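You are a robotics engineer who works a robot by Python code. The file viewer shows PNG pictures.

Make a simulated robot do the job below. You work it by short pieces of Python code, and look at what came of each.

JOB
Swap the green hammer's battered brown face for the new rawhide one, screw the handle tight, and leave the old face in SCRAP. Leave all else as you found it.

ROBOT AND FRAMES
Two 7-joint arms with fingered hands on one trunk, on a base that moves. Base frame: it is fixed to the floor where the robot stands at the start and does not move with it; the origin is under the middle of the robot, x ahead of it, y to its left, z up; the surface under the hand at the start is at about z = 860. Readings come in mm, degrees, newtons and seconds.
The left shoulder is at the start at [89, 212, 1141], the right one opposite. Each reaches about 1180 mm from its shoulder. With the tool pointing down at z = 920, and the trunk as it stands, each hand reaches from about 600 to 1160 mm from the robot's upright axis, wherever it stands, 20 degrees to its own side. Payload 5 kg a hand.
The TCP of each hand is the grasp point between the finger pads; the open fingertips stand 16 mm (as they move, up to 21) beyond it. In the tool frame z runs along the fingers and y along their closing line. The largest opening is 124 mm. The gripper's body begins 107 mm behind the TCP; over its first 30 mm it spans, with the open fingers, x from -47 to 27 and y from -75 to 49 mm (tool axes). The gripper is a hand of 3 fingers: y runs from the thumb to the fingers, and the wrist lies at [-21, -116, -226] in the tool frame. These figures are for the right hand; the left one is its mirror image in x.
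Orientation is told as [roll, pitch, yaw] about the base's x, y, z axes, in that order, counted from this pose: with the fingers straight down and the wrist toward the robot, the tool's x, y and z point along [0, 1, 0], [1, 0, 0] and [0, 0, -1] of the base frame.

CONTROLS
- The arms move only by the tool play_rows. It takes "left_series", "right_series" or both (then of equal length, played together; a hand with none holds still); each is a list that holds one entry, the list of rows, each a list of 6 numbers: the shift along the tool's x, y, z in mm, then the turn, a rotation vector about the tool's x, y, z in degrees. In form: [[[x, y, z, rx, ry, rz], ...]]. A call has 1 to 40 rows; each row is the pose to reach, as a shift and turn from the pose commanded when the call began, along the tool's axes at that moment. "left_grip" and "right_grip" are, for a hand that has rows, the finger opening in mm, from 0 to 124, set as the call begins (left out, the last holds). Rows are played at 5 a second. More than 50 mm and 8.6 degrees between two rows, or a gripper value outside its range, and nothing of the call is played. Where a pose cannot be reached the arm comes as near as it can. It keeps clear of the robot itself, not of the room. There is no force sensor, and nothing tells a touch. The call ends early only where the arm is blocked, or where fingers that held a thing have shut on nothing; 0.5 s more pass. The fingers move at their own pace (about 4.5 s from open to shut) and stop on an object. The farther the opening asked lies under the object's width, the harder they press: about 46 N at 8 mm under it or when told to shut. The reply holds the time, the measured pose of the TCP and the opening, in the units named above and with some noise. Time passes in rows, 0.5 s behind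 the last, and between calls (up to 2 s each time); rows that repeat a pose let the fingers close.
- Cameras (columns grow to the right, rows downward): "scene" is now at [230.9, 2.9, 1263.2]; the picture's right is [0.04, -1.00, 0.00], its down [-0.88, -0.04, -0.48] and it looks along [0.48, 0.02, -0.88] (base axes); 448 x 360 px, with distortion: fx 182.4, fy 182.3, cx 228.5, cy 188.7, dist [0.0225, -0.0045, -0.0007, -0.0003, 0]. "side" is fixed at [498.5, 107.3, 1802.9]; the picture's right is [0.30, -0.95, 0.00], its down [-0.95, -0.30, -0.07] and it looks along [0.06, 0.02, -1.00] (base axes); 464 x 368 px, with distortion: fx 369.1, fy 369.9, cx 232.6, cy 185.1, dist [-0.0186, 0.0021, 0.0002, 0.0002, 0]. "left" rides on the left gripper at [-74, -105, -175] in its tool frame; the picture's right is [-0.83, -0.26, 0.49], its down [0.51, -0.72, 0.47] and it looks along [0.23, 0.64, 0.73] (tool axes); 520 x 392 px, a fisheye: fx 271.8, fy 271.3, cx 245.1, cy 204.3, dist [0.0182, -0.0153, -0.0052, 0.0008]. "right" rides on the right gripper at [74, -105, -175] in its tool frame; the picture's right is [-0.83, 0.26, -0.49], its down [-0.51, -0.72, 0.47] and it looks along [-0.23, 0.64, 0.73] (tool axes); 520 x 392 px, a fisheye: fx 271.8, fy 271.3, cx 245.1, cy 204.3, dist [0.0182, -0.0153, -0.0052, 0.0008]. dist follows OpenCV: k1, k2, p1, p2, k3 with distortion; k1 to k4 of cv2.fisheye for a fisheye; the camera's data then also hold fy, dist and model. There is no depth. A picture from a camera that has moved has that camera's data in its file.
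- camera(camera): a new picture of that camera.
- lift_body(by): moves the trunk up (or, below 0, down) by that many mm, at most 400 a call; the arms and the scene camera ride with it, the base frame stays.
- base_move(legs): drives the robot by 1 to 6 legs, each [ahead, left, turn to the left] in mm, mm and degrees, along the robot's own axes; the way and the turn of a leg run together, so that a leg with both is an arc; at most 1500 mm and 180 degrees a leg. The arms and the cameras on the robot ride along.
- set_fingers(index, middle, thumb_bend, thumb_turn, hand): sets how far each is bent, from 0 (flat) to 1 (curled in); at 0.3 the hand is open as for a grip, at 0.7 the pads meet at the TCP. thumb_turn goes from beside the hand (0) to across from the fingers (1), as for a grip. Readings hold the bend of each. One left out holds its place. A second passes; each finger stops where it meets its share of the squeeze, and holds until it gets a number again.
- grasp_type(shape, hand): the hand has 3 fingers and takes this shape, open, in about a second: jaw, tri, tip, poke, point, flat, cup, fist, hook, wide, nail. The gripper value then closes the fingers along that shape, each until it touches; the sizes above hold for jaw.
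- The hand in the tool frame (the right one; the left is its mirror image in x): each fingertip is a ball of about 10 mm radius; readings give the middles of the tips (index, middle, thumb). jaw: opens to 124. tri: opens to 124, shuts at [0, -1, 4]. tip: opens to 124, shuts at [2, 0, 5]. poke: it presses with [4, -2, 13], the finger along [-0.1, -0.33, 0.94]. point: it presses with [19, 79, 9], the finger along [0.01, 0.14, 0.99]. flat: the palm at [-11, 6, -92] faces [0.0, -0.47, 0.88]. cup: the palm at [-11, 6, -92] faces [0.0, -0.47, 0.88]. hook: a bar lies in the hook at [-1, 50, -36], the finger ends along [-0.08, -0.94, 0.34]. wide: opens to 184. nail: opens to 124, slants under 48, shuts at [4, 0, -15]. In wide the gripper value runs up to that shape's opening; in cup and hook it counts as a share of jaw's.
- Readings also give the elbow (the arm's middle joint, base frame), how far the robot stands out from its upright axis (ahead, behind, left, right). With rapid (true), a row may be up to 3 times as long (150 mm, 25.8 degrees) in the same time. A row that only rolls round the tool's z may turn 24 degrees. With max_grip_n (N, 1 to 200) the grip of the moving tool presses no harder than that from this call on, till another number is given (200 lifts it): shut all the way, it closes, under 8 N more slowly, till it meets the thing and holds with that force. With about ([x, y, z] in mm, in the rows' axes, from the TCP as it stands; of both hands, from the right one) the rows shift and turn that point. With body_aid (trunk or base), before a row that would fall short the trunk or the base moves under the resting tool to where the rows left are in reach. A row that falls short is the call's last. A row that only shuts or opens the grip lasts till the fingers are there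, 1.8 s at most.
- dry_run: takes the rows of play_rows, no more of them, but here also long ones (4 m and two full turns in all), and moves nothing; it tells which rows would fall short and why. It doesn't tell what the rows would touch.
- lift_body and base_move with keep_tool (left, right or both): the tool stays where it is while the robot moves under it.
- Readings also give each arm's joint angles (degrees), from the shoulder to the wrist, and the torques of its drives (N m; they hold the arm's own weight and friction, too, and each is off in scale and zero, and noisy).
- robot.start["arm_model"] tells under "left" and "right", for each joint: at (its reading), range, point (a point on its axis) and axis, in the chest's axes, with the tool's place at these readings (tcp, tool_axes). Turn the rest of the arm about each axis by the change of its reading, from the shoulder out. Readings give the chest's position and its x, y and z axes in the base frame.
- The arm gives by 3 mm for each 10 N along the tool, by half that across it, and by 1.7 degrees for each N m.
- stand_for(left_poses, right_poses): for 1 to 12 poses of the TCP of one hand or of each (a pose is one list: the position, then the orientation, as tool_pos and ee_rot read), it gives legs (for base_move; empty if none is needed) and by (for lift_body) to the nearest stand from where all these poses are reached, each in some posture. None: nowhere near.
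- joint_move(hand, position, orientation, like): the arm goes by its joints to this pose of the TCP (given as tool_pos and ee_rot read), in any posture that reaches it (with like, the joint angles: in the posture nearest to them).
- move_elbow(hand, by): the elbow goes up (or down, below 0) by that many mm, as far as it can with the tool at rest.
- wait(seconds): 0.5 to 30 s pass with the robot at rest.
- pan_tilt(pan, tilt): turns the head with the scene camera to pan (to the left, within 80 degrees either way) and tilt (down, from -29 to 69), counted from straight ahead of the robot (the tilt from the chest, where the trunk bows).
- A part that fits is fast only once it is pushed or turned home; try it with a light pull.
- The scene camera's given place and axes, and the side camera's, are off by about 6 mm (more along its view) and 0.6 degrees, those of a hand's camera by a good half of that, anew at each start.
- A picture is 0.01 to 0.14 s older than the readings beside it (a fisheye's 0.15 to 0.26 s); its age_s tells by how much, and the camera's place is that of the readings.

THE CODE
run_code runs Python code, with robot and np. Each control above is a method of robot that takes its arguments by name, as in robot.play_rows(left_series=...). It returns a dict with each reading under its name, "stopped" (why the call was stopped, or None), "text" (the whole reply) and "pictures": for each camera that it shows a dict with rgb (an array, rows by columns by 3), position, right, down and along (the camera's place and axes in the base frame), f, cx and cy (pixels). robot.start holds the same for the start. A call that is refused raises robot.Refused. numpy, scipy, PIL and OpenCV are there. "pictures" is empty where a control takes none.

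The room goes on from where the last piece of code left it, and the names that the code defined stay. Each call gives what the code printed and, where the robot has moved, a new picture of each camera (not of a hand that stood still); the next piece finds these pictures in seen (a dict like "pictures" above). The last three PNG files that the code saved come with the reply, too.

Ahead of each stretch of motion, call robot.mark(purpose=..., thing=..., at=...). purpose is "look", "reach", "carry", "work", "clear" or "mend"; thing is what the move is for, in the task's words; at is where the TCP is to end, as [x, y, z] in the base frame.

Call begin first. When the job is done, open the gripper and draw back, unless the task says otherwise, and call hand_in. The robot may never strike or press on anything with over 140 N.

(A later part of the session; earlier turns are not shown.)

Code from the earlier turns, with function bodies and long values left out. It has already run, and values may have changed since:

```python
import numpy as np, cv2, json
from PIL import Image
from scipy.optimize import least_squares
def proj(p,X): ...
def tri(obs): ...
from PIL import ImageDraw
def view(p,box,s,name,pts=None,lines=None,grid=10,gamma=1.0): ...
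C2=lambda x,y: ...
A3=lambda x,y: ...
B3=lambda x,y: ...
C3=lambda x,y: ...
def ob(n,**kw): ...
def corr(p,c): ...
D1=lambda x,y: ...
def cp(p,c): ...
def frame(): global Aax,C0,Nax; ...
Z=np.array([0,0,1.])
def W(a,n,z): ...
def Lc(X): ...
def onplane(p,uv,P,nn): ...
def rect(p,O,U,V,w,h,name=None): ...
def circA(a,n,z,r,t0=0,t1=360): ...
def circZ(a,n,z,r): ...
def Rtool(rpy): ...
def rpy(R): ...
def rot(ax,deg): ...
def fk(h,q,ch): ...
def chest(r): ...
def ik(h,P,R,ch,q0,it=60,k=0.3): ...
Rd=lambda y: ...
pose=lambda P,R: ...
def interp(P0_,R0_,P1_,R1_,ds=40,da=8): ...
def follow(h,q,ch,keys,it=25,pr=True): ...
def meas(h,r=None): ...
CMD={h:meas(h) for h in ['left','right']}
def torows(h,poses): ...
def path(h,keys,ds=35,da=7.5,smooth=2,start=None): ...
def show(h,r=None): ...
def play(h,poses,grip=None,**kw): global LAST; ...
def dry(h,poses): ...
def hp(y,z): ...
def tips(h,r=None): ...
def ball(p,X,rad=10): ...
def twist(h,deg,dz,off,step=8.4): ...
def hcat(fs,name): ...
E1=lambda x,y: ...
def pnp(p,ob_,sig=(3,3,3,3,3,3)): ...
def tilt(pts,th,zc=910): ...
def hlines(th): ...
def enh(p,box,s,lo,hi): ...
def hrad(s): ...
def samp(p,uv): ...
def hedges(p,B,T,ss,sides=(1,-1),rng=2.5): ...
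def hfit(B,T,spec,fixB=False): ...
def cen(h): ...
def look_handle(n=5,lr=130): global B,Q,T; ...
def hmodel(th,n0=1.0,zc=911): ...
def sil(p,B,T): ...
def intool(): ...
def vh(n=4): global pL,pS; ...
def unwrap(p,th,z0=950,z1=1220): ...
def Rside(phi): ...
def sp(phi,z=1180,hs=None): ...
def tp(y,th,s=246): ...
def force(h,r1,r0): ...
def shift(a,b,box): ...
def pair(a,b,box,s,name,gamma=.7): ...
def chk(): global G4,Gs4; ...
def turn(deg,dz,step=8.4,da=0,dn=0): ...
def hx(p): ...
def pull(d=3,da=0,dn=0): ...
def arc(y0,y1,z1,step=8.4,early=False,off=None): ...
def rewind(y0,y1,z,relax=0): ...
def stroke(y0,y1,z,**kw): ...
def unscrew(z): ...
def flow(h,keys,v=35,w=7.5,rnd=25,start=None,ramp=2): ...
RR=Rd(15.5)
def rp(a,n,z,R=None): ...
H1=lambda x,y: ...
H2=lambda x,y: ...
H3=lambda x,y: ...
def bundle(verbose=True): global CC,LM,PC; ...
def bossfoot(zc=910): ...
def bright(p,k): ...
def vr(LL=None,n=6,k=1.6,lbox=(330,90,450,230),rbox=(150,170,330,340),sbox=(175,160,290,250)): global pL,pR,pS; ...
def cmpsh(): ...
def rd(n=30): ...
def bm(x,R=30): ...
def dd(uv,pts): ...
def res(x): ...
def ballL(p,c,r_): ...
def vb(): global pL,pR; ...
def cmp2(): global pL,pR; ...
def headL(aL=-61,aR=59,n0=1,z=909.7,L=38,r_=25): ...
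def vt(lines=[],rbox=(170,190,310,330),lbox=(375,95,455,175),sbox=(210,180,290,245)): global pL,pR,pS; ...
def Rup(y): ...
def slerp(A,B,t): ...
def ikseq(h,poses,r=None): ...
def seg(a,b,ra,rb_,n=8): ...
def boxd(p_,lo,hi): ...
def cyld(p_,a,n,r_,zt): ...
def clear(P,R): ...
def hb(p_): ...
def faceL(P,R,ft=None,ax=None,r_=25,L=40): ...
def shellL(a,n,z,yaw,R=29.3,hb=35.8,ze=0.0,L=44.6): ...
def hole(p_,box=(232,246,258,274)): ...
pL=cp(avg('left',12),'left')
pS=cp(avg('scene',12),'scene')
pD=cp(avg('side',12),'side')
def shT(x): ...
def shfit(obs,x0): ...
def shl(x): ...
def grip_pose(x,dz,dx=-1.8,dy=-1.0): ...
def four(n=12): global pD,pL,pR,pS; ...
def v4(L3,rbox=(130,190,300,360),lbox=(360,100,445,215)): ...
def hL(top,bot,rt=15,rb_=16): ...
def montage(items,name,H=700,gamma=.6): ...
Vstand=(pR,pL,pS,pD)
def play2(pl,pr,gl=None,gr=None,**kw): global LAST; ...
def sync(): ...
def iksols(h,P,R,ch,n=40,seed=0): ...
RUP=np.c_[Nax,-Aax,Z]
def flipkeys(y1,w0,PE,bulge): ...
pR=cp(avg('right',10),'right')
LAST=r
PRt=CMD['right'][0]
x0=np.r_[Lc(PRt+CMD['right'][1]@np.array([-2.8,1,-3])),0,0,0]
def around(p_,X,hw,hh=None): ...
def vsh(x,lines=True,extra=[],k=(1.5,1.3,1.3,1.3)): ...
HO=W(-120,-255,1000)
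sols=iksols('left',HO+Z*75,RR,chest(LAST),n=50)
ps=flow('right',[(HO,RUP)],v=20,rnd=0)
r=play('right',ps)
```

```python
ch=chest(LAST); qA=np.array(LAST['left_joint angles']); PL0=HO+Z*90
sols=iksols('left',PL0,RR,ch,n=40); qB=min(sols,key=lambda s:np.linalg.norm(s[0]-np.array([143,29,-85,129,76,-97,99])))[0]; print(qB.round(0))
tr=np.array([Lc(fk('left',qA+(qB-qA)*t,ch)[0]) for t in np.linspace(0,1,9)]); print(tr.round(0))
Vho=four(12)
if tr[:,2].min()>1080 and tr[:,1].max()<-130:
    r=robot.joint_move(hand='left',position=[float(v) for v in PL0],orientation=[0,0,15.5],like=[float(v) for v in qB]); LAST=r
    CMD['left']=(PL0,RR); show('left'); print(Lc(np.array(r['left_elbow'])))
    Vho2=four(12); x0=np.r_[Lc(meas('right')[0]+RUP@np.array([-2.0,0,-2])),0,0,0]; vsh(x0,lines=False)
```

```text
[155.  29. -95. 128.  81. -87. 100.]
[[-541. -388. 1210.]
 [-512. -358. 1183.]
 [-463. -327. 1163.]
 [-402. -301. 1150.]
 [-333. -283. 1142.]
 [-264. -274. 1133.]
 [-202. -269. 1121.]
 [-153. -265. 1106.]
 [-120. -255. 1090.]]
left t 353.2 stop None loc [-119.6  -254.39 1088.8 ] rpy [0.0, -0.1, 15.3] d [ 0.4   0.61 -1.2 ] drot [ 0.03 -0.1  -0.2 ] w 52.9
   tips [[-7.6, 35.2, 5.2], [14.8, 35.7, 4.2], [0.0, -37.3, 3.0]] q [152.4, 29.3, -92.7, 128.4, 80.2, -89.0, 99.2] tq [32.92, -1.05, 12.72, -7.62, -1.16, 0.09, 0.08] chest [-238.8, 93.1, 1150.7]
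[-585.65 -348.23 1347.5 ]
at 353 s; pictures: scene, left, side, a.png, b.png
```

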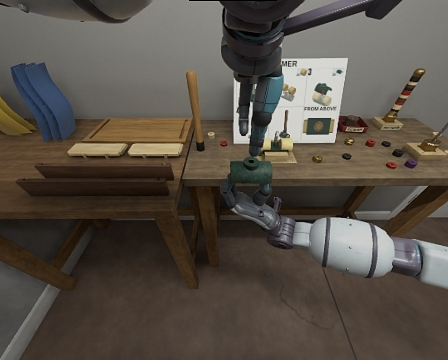

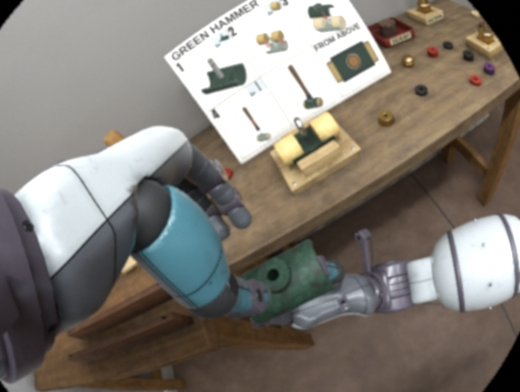

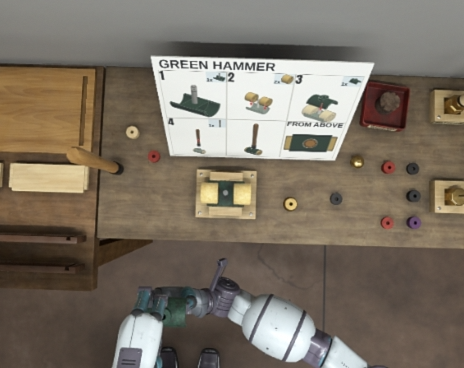

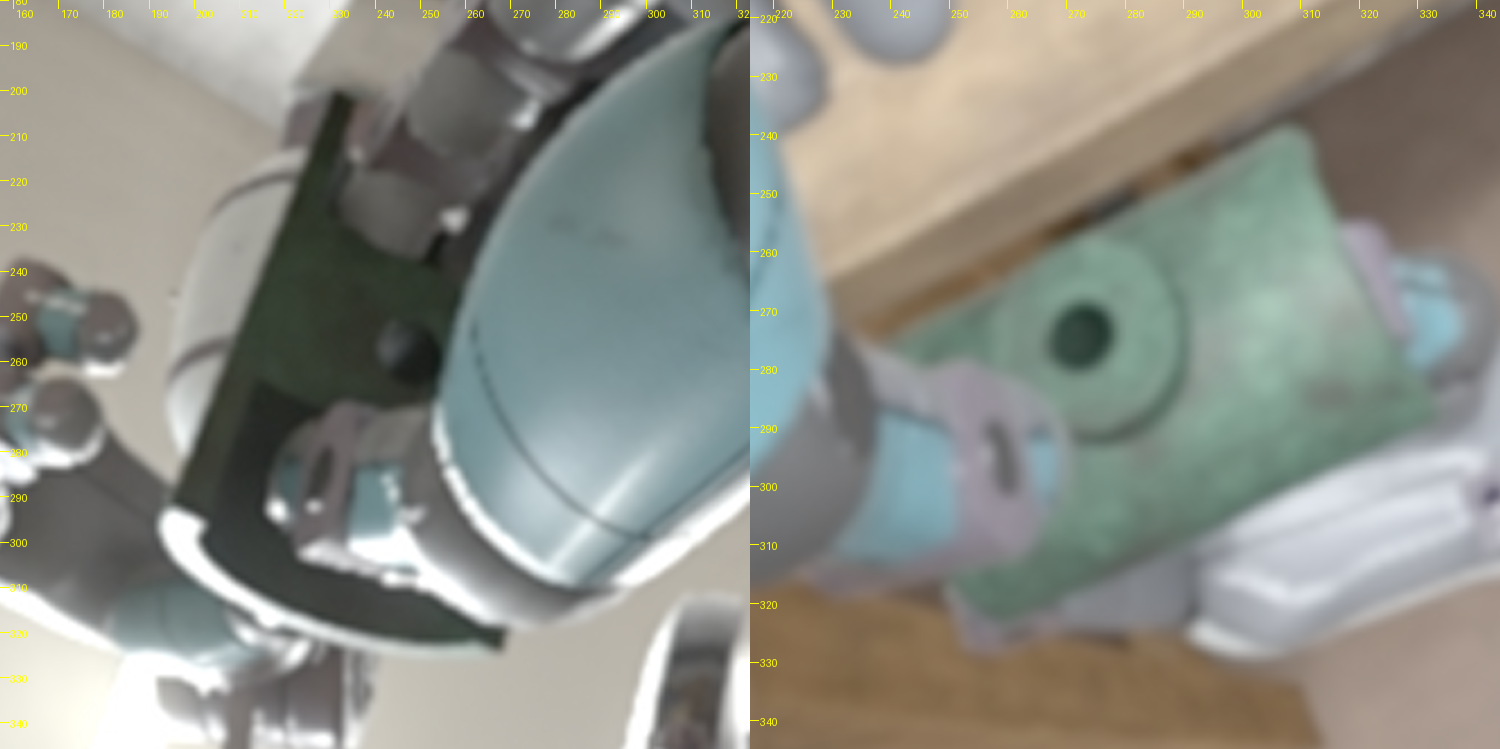

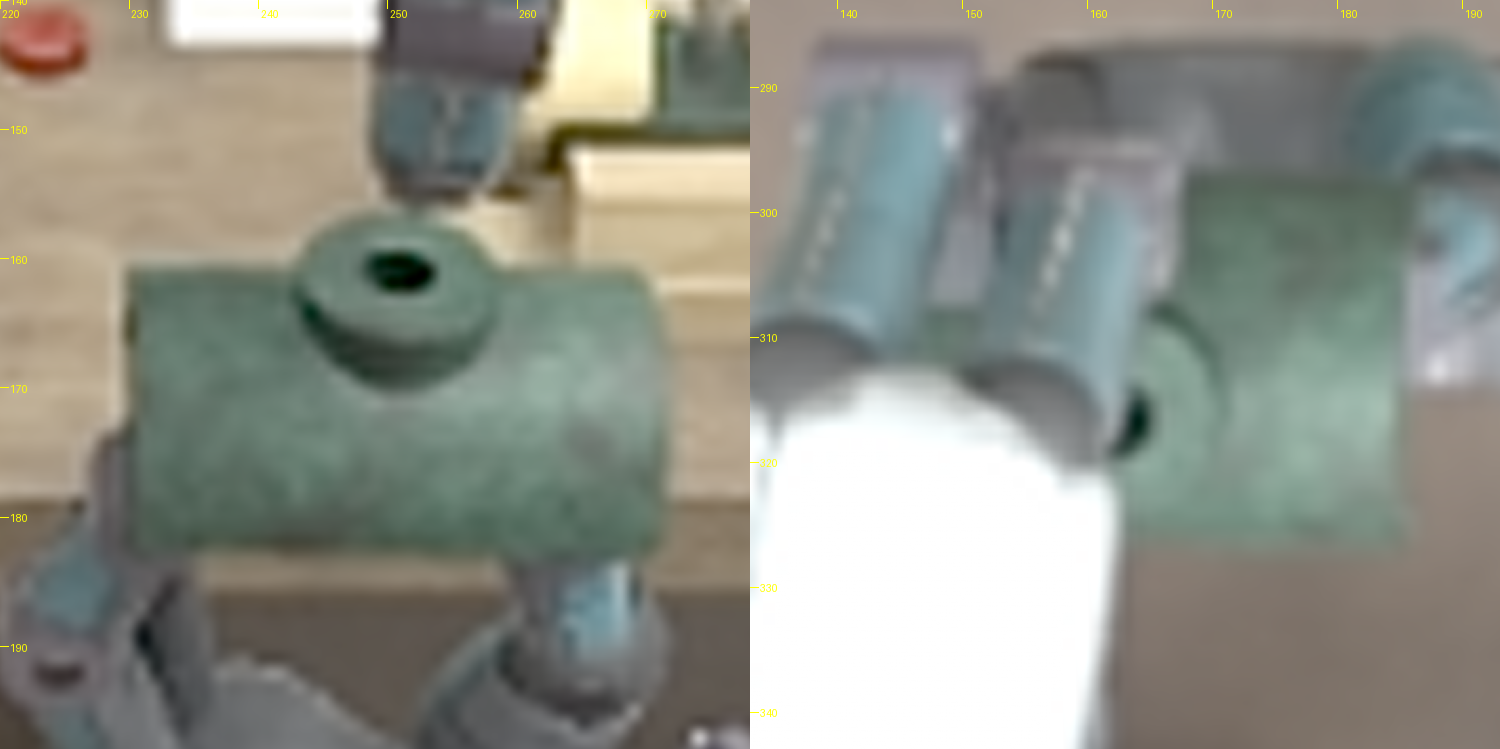

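```python
obs=[(pR,'bl',(231,199.7)),(pR,'br',(193,292.7)),(pR,'fr',(269,324.5)),(pR,'hb',(247.5,258.3)),
(pL,'hole',(272.5,274.5)),(pL,'fl',(256.7,323)),(pL,'fr',(333.7,289)),(pS,'hole',(251,161)),(pS,'fl',(230.3,182.7)),(pS,'fr',(270.3,183)),(pD,'br',(186.5,297)),(pD,'fr',(185.7,327)),(pD,'hole',(162.5,316.7))]
def SPf(L,w,h): return dict(hole=(0,0,h),hb=(0,0,0),fl=(-L,-w,0),fr=(L,-w,0),bl=(-L,w,0),br=(L,w,0))
def f(x):
    c,Rs=shT(x[:6]); S_=SPf(*x[6:]); return np.concatenate([np.ravel(proj(p_,c+Rs@np.array(S_[k])))-uv for p_,k,uv in obs])
s=least_squares(f,np.r_[x0,45,29.5,35]); print(s.x.round(1),s.fun.round(1))
SP=SPf(45,30,35)
S0=[[Lc(p_)-np.array([0,0,1]) for p_ in L_] for L_ in shellL(0,0,0,0,R=30,hb=36,ze=1,L=45)]+[[Lc(p_) for p_ in circZ(0,0,0,6.3)]]
xh=shfit(obs,x0)
tl=tips('left')
c,Rs=shT(xh); it=[]
for p_ in (pR,pL,pS,pD):
    cc=c+Z*35; hw=int(90*p_['f']/np.linalg.norm(cc-p_['position'])); it.append((bright(p_,1.3),around(p_,cc,hw),shl(xh)+[ballL(p_,tl[i],(8.5,8.5,11)[i]) for i in range(3)]))
montage(it[:2],'a.png',H=750); montage(it[2:],'b.png',H=750)
```

```text
[-119.7 -257.2  998.6    1.4    2.6   -0.4   44.5   30.    37.1] [-1.  -0.2  0.7  0.  -0.7  0.7  0.2  0.  -0.2 -0.1  0.6  0.9 -0.4  0.1  0.1  0.3 -0.6 -0.1 -0.2  0.9 -0.1  0.4 -0.4 -1.3  0.  -0.1]
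[-120.  -257.3  999.     1.3    3.    -0.2] [-0.9 -0.5  0.5  0.1 -0.9  1.1  0.  -0.1  0.3  0.4 -0.3  1.3 -0.2 -0.1  0.   0.9 -1.  -0.4 -0.1  0.9 -0.   0.4 -0.3 -1.3  0.1 -0.4]
at 353 s; pictures: a.png, b.png
```

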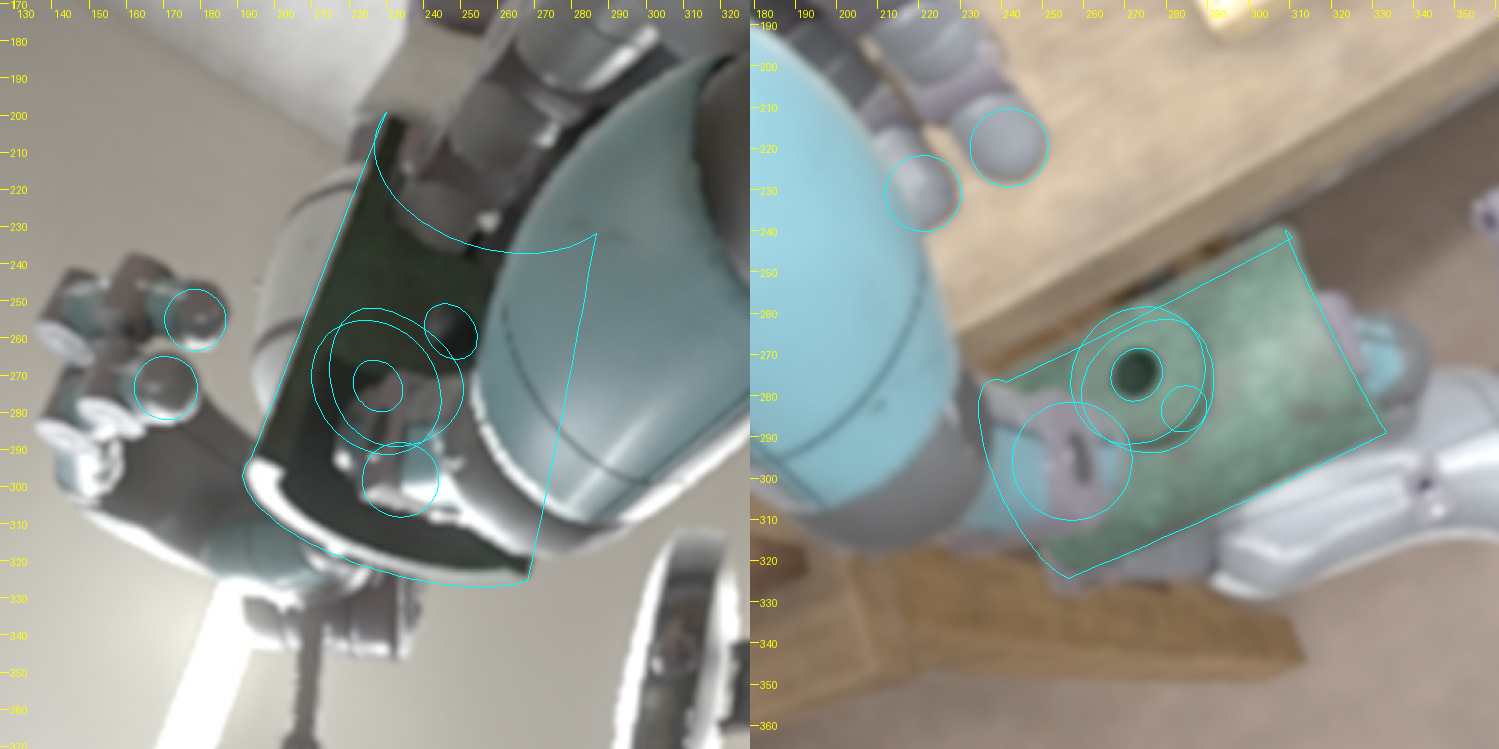

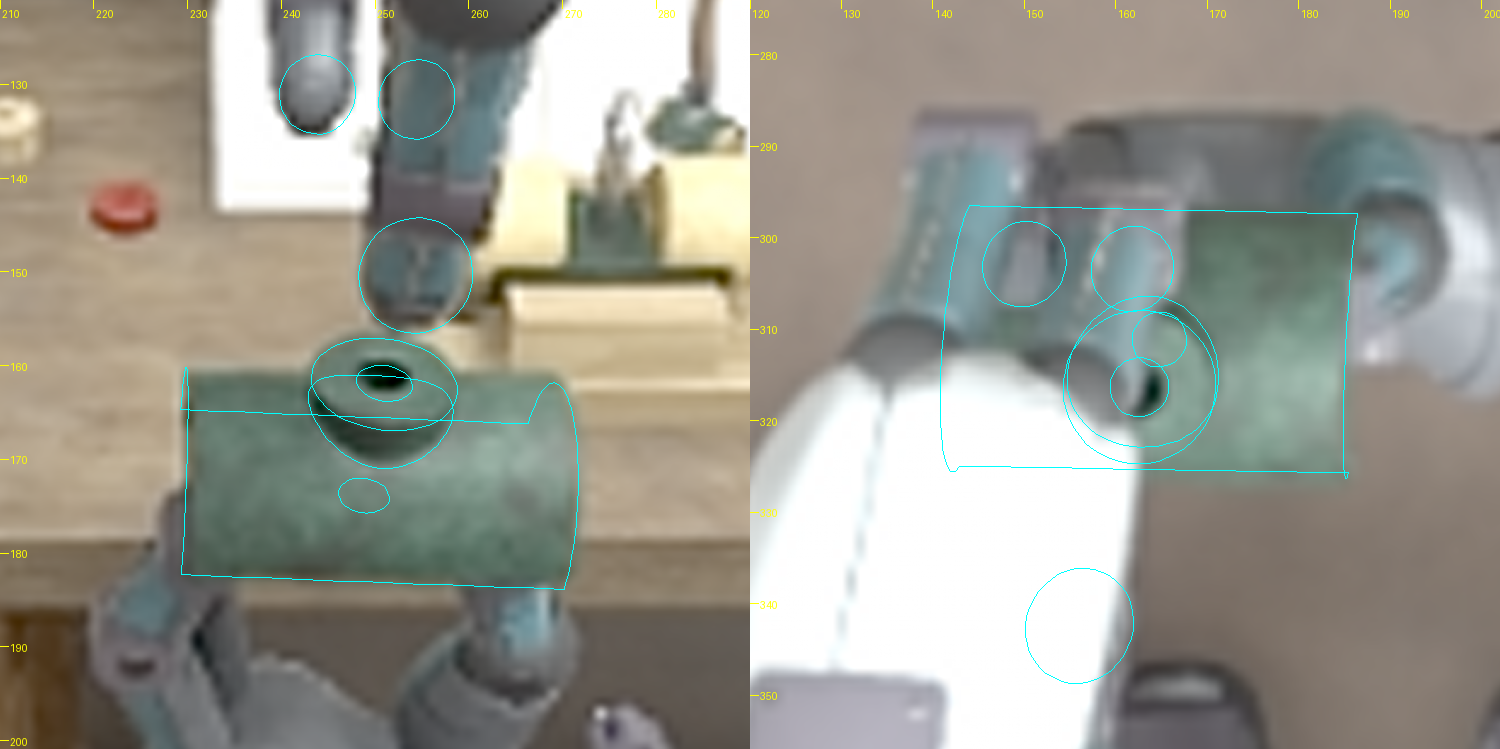

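```python
RL=rot(Nax,1.0)@rot(Aax,2.3)@RR
PLg=W(-119.2,-257.8,1001.3)
ps=flow('left',[(PLg,RL)],v=10,rnd=0,ramp=3); dry('left',ps)
r=play('left',ps+[ps[-1]],grip=72,max_grip_n=15); rf=r
def vho(n=10,x=None):
    four(n); tl=tips('left'); print([Lc(t).round(1) for t in tl]); x=xh if x is None else x
    c,Rs=shT(x); it=[]
    for p_ in (pR,pL,pS):
        cc=c+Z*8; hw=int(66*p_['f']/np.linalg.norm(cc-p_['position'])); it.append((bright(p_,1.4),around(p_,cc,hw),shl(x)[:4]+[ballL(p_,tl[i],(8,8,10.5)[i]) for i in range(3)]))
    montage(it[:1],'a.png',H=950); montage(it[1:],'b.png',H=750); return pR,pL,pS,pD
V1=vho()
```

```text
12 every row is in reach
left fingertips at the last pose, as now bent (base frame): [[283.0, 178.0, 998.0], [277.0, 200.0, 999.0], [211.0, 166.0, 997.0]]
left t 356.0 stop None loc [-119.36 -257.99 1000.8 ] rpy [1.0, -2.3, 15.4] d [-0.16 -0.19 -0.5 ] drot [-0.   -0.   -0.06] w 70.1
   tips [[-9.1, 46.6, 5.5], [15.8, 46.2, 4.3], [-0.3, -46.9, 2.3]] q [146.5, 27.2, -98.9, 133.1, 68.5, -89.0, 106.7] tq [34.64, -0.48, 13.45, -5.18, -1.19, -0.16, 0.09] chest [-238.8, 93.2, 1150.8]
[array([-110.3, -211.2,  997. ]), array([-135.1, -211.6,  998.6]), array([-119.2, -304.8,  996.6])]
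at 356 s; pictures: scene, left, side, a.png, b.png
```

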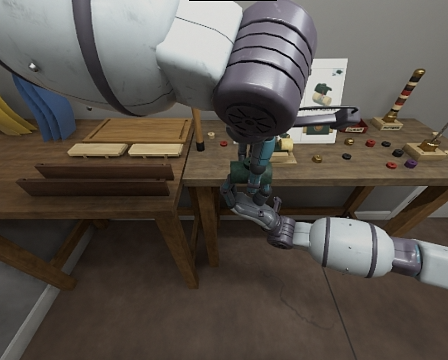

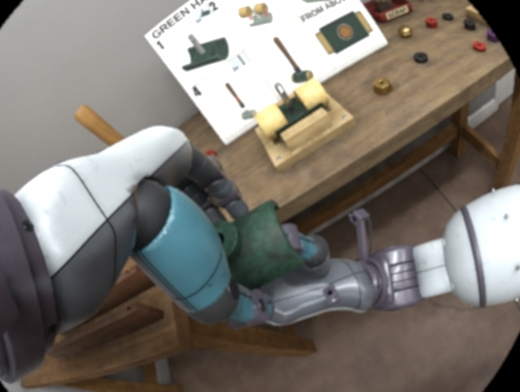

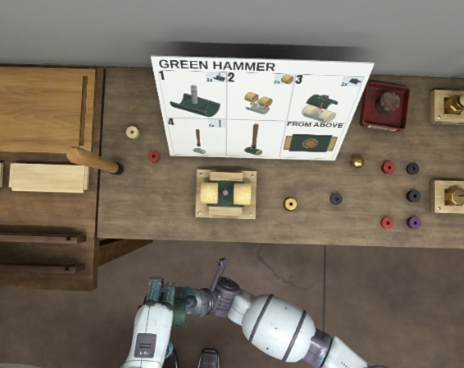

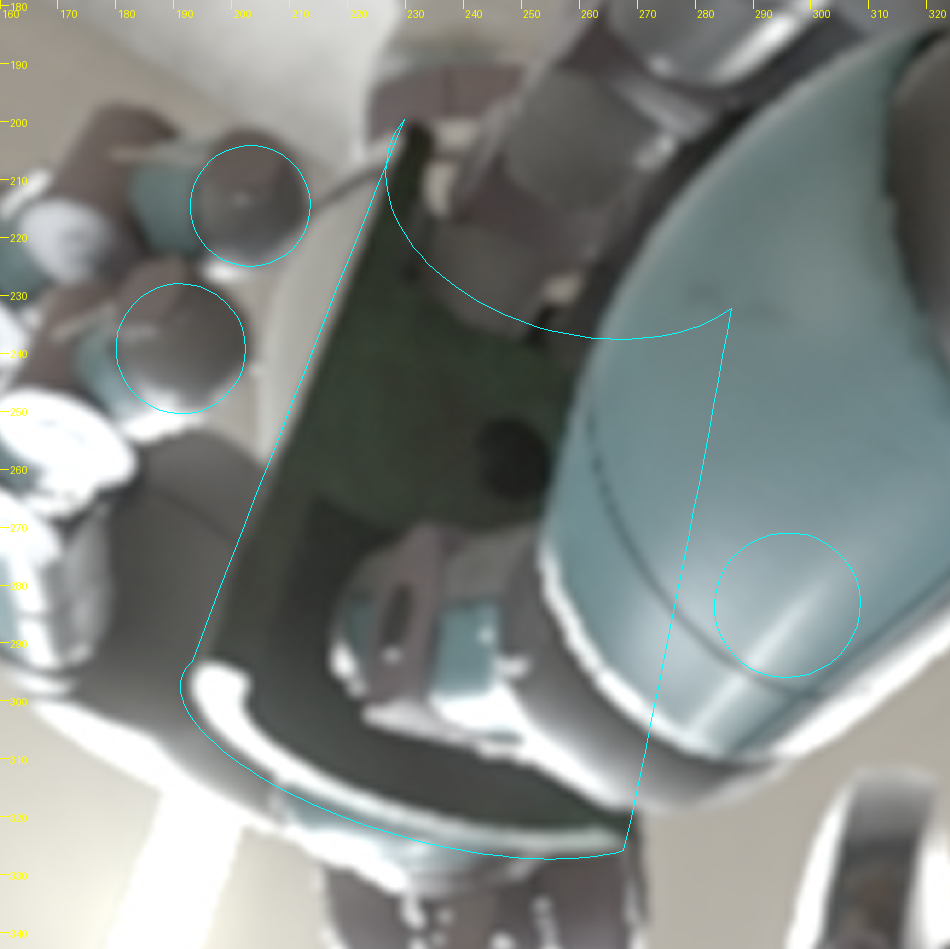

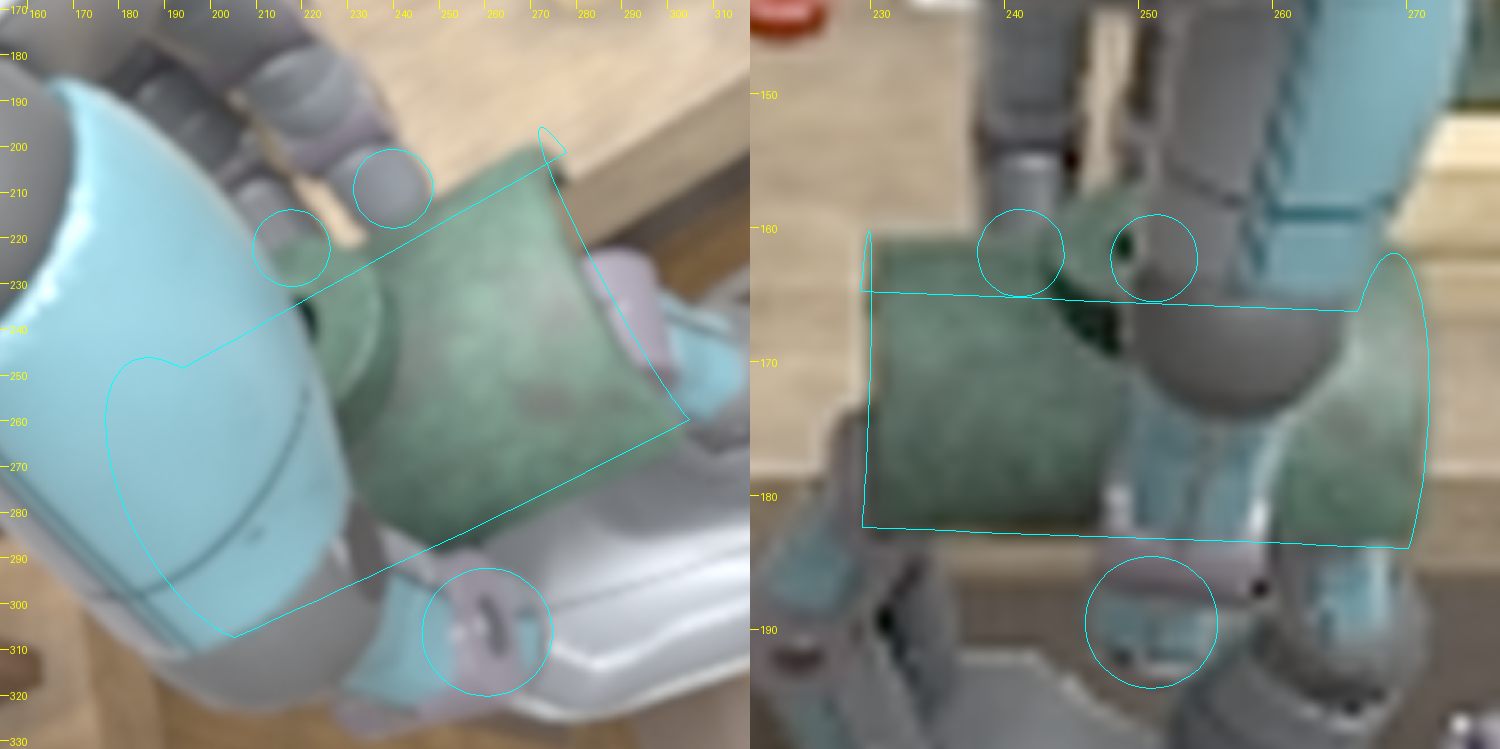

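```python
def toolcam(p_,h):
    s_=1 if h=='right' else -1; q=dict(p_)
    raw=robot.camera(camera=h)['pictures'][h]; q.update({k:raw[k] for k in raw if k!='rgb'})
    M=np.c_[[-0.83,0.26*s_,-0.49*s_],[-0.51*s_,-0.72,0.47],[-0.23*s_,0.64,0.73]]
    st=robot.start; P,R=meas(h,st); c0=st['pictures'][h]
    q['position']=R.T@(np.array(c0['position'])-P)
    for k in ('right','down','along'): q[k]=R.T@np.array(c0[k])
    print(q['position'],np.c_[q['right'],q['down'],q['along']]-M)
    return cp(q,h)
TL=toolcam(pL,'left'); print(TL['position'],proj(TL,np.array(LAST['left_fingertips'])))
view(pL,(205,185,315,300),9,'a.png',gamma=.6,grid=5)
```

```text
[ -74.32 -105.33 -173.07] [[ 0. -0.  0.]
 [-0. -0.  0.]
 [ 0.  0.  0.]]
[ -73.6  -111.57 -176.62] [[239.05 208.4 ]
 [216.75 221.56]
 [259.57 305.72]]
at 356 s; pictures: a.png
```

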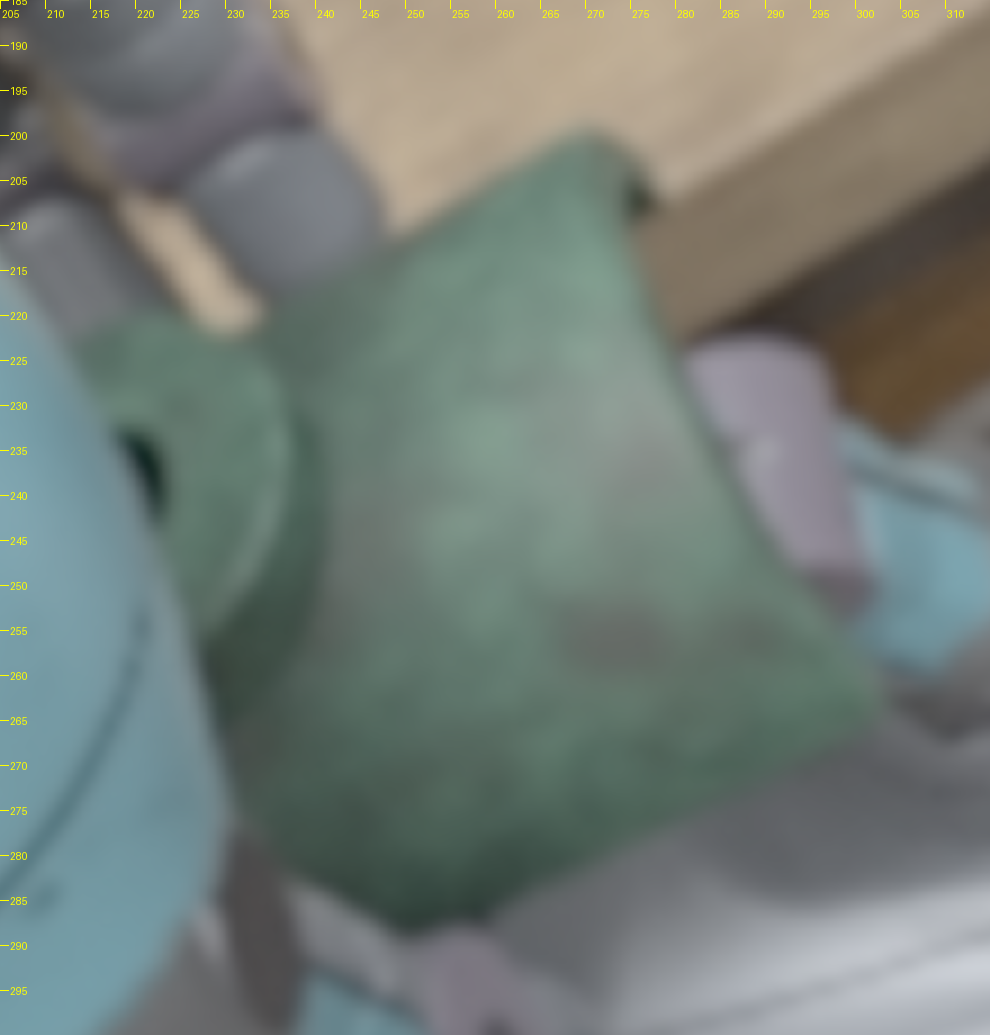

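```python
c,Rs=shT(xh); print([np.ravel(proj(pL,c+Rs@np.array(SP[k]))).round(1) for k in ('br','fr')])
for nm,o in (('br',[(pL,(277.3,207.5)),(pR,(195,293))]),('fr',[(pL,(303.7,265.5)),(pR,(269,324.5)),(pS,(270.3,183))]),('index',[(pL,(238.5,209)),(pR,(190.7,239))]),('middle',[(pL,(216.7,222)),(pR,(203.3,213.7)),(pS,(241.3,161.8))])):
    X,e=tri(o); print(nm,Lc(X).round(1),e)
P,R=meas('left'); print(R.T@(pL['position']-P),[ (R.T@pL[k]-TL[k]).round(4) for k in ('right','down','along')])
view(bright(pR,2),(170,190,290,335),7,'a.png',gamma=.6,grid=5)
view(pL,(205,185,315,300),8,'b.png',gamma=.6,grid=5,lines=shl(xh))
```

```text
[array([278. , 201.3]), array([304.7, 259.8])]
br [ -76.8 -229.7  995.8] [array([ 0.5, -2.3]), array([ 2.9, -1.2])]
fr [ -77.4 -292.4 1002. ] [array([-2. , -1.3]), array([0.1, 1.9]), array([-0.3,  0.5])]
index [-111.  -211.1  998.3] [array([ 0. , -0.1]), array([ 0.2, -0.1])]
middle [-135.6 -211.4  998.9] [array([0.5, 0.1]), array([-0.3,  0.4]), array([-0.3, -0.1])]
[ -73.89 -110.98 -178.54] [array([-0.,  0., -0.]), array([-0., -0., -0.]), array([ 0., -0.,  0.])]
at 356 s; pictures: a.png, b.png
```

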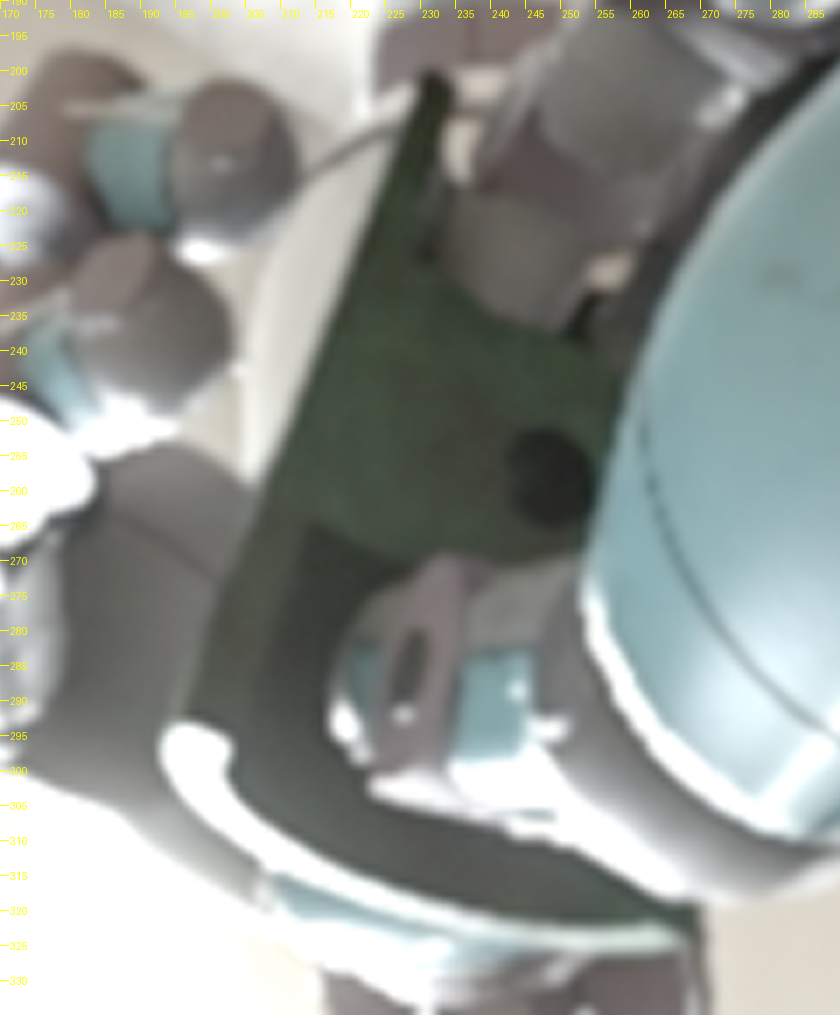

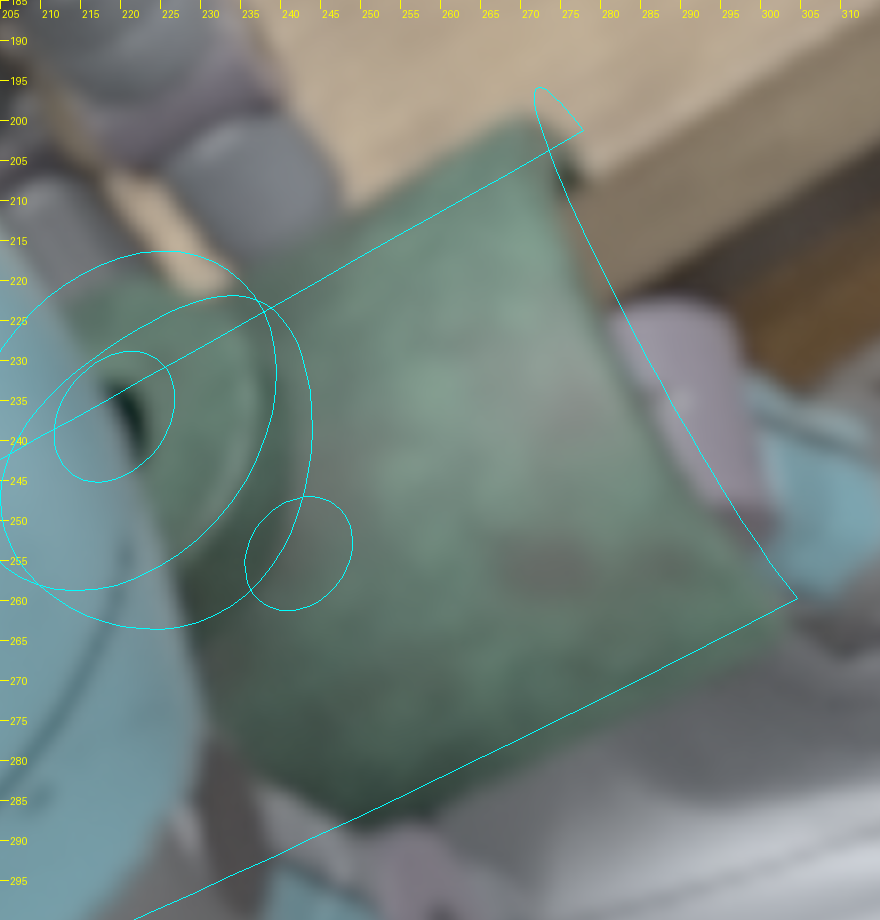

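```python
PLg=PLg-Nax*2.6-Aax*1.2-Z*0.9
r=play('left',[(PLg,RL)]*10,grip=48,max_grip_n=16); force('left',r,rf); force('right',r,rf); rb=r
V2=vho(); print(shift(V1[0],pR,(205,225,255,268)))
```

```text
left t 358.9 stop None loc [-118.94 -260.6   999.8 ] rpy [1.0, -1.9, 15.5] d [ 1.46 -0.2  -0.6 ] drot [-0.11  0.38  0.04] w 52.7
   tips [[-7.9, 36.1, 6.2], [15.5, 35.5, 5.3], [0.4, -36.8, 2.9]] q [146.7, 27.2, -99.2, 133.4, 68.8, -88.8, 107.0] tq [38.03, 0.23, 15.71, -7.17, -2.32, -0.56, 0.23] chest [-238.9, 93.3, 1150.7]
dtq [ 3.39  0.71  2.26 -1.99 -1.13 -0.4   0.14] F(a,n,z) by hand [-0.19  2.14  5.87] Mz(tool) -0.05
dtq [-3.22 -0.23 -2.45 -1.62 -0.23  0.82 -0.07] F(a,n,z) by hand [-1.01 -0.27 -5.46] Mz(tool) -0.18
[array([-111.1, -224.3,  994.7]), array([-134.5, -224.9,  996. ]), array([-119.4, -297.3,  995.7])]
[0.02 1.87]
at 359 s; pictures: scene, left, side, a.png, b.png
```

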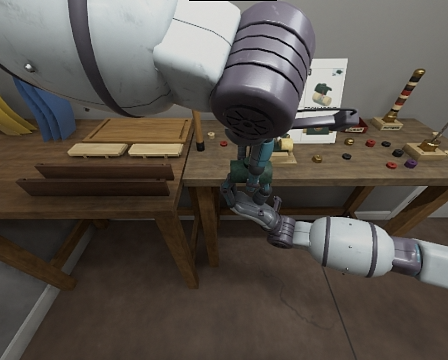

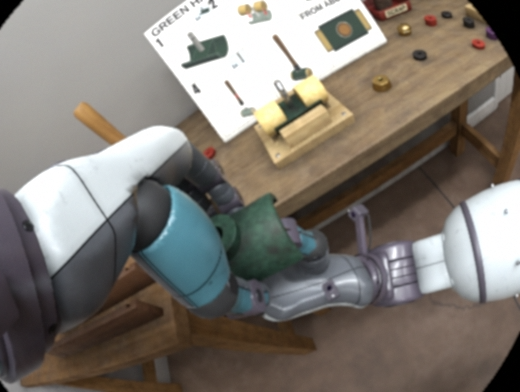

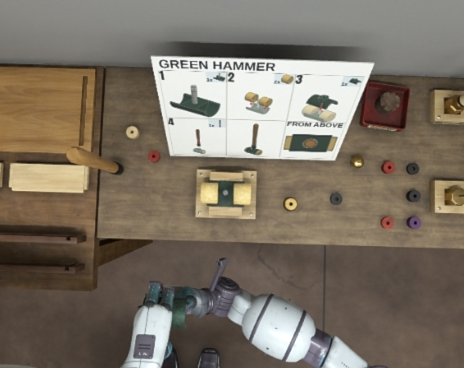

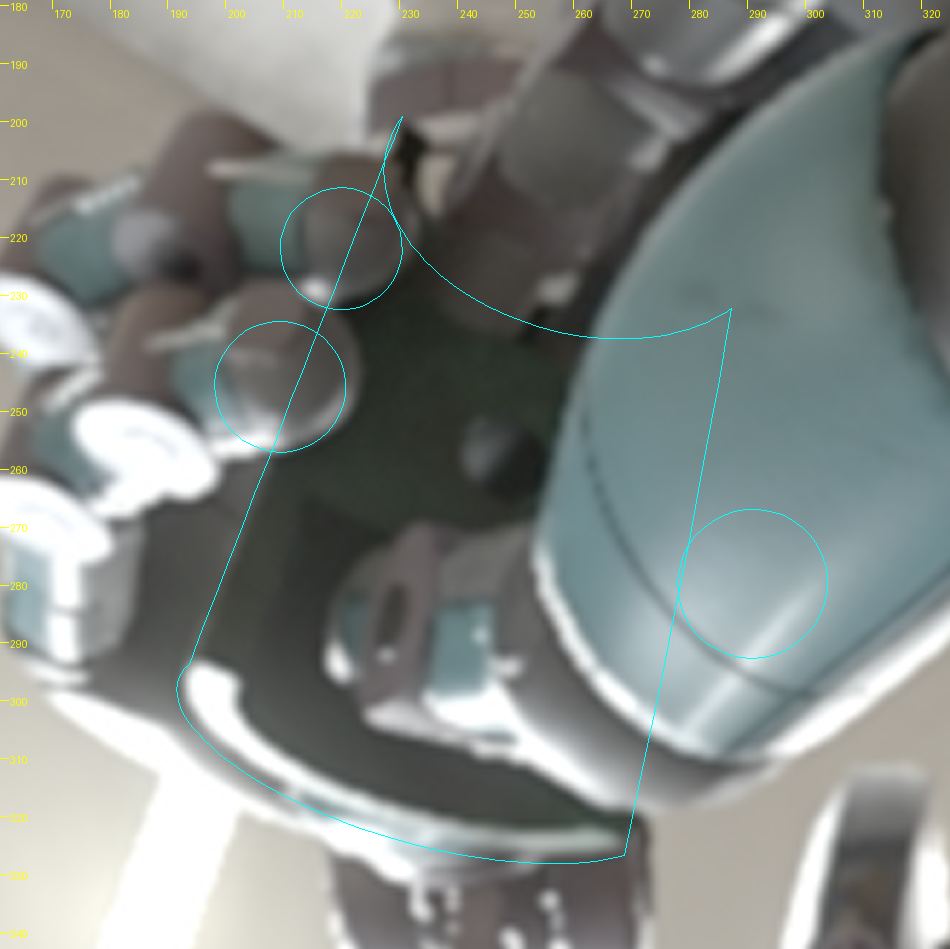

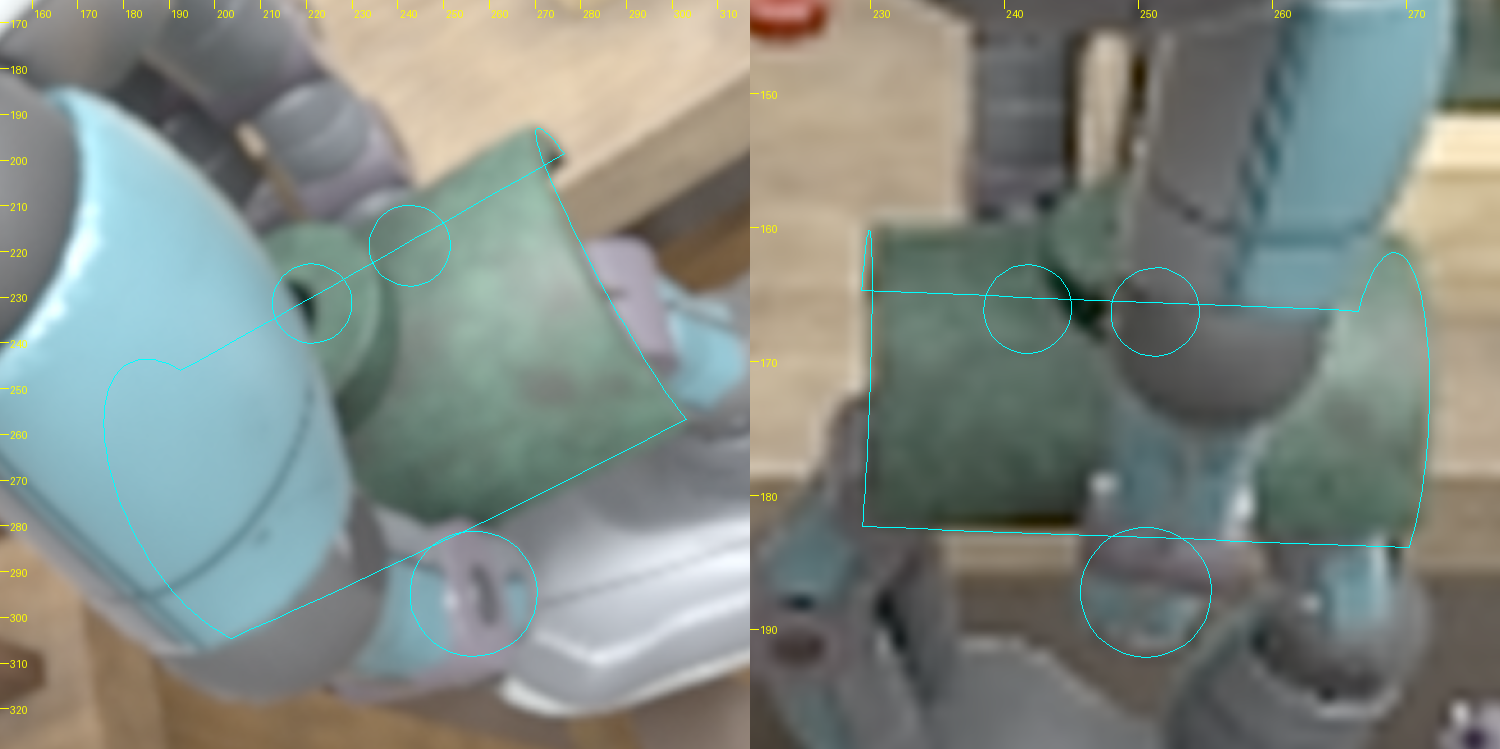

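```python
p_=Vstand[2]; P=W(-275.14,55.46,1204.1); R=Rd(-24.8); ims=[]
for x_,tp in ((0,(-37.3,3.0)),(-8.3,(34.6,4.6))):
    ys,zs=np.meshgrid(np.arange(tp[0]-28,tp[0]+28,1/12),np.arange(-35,25,1/12))
    X=P+R[:,0]*x_+ys.reshape(-1,1)*R[:,1]+zs.reshape(-1,1)*R[:,2]; uv=proj(p_,X).astype(np.float32)
    im=cv2.remap(np.asarray(p_['rgb'],np.float32),uv[:,0].reshape(ys.shape),uv[:,1].reshape(ys.shape),cv2.INTER_CUBIC)
    im=Image.fromarray(np.clip((im-30)*2.2,0,255).astype(np.uint8)); d=ImageDraw.Draw(im); cx,cy=28*12,(tp[1]+35)*12
    for rr in (1,120): d.ellipse([cx-rr,cy-rr,cx+rr,cy+rr],outline=(0,255,255))
    ims.append(np.array(im)[:720,:672])
Image.fromarray(np.hstack(ims)).save('a.png')
pair(bright(V1[0],2),bright(V2[0],2),(160,190,260,290),7.5,'b.png')
```

```text
at 359 s; pictures: a.png, b.png
```

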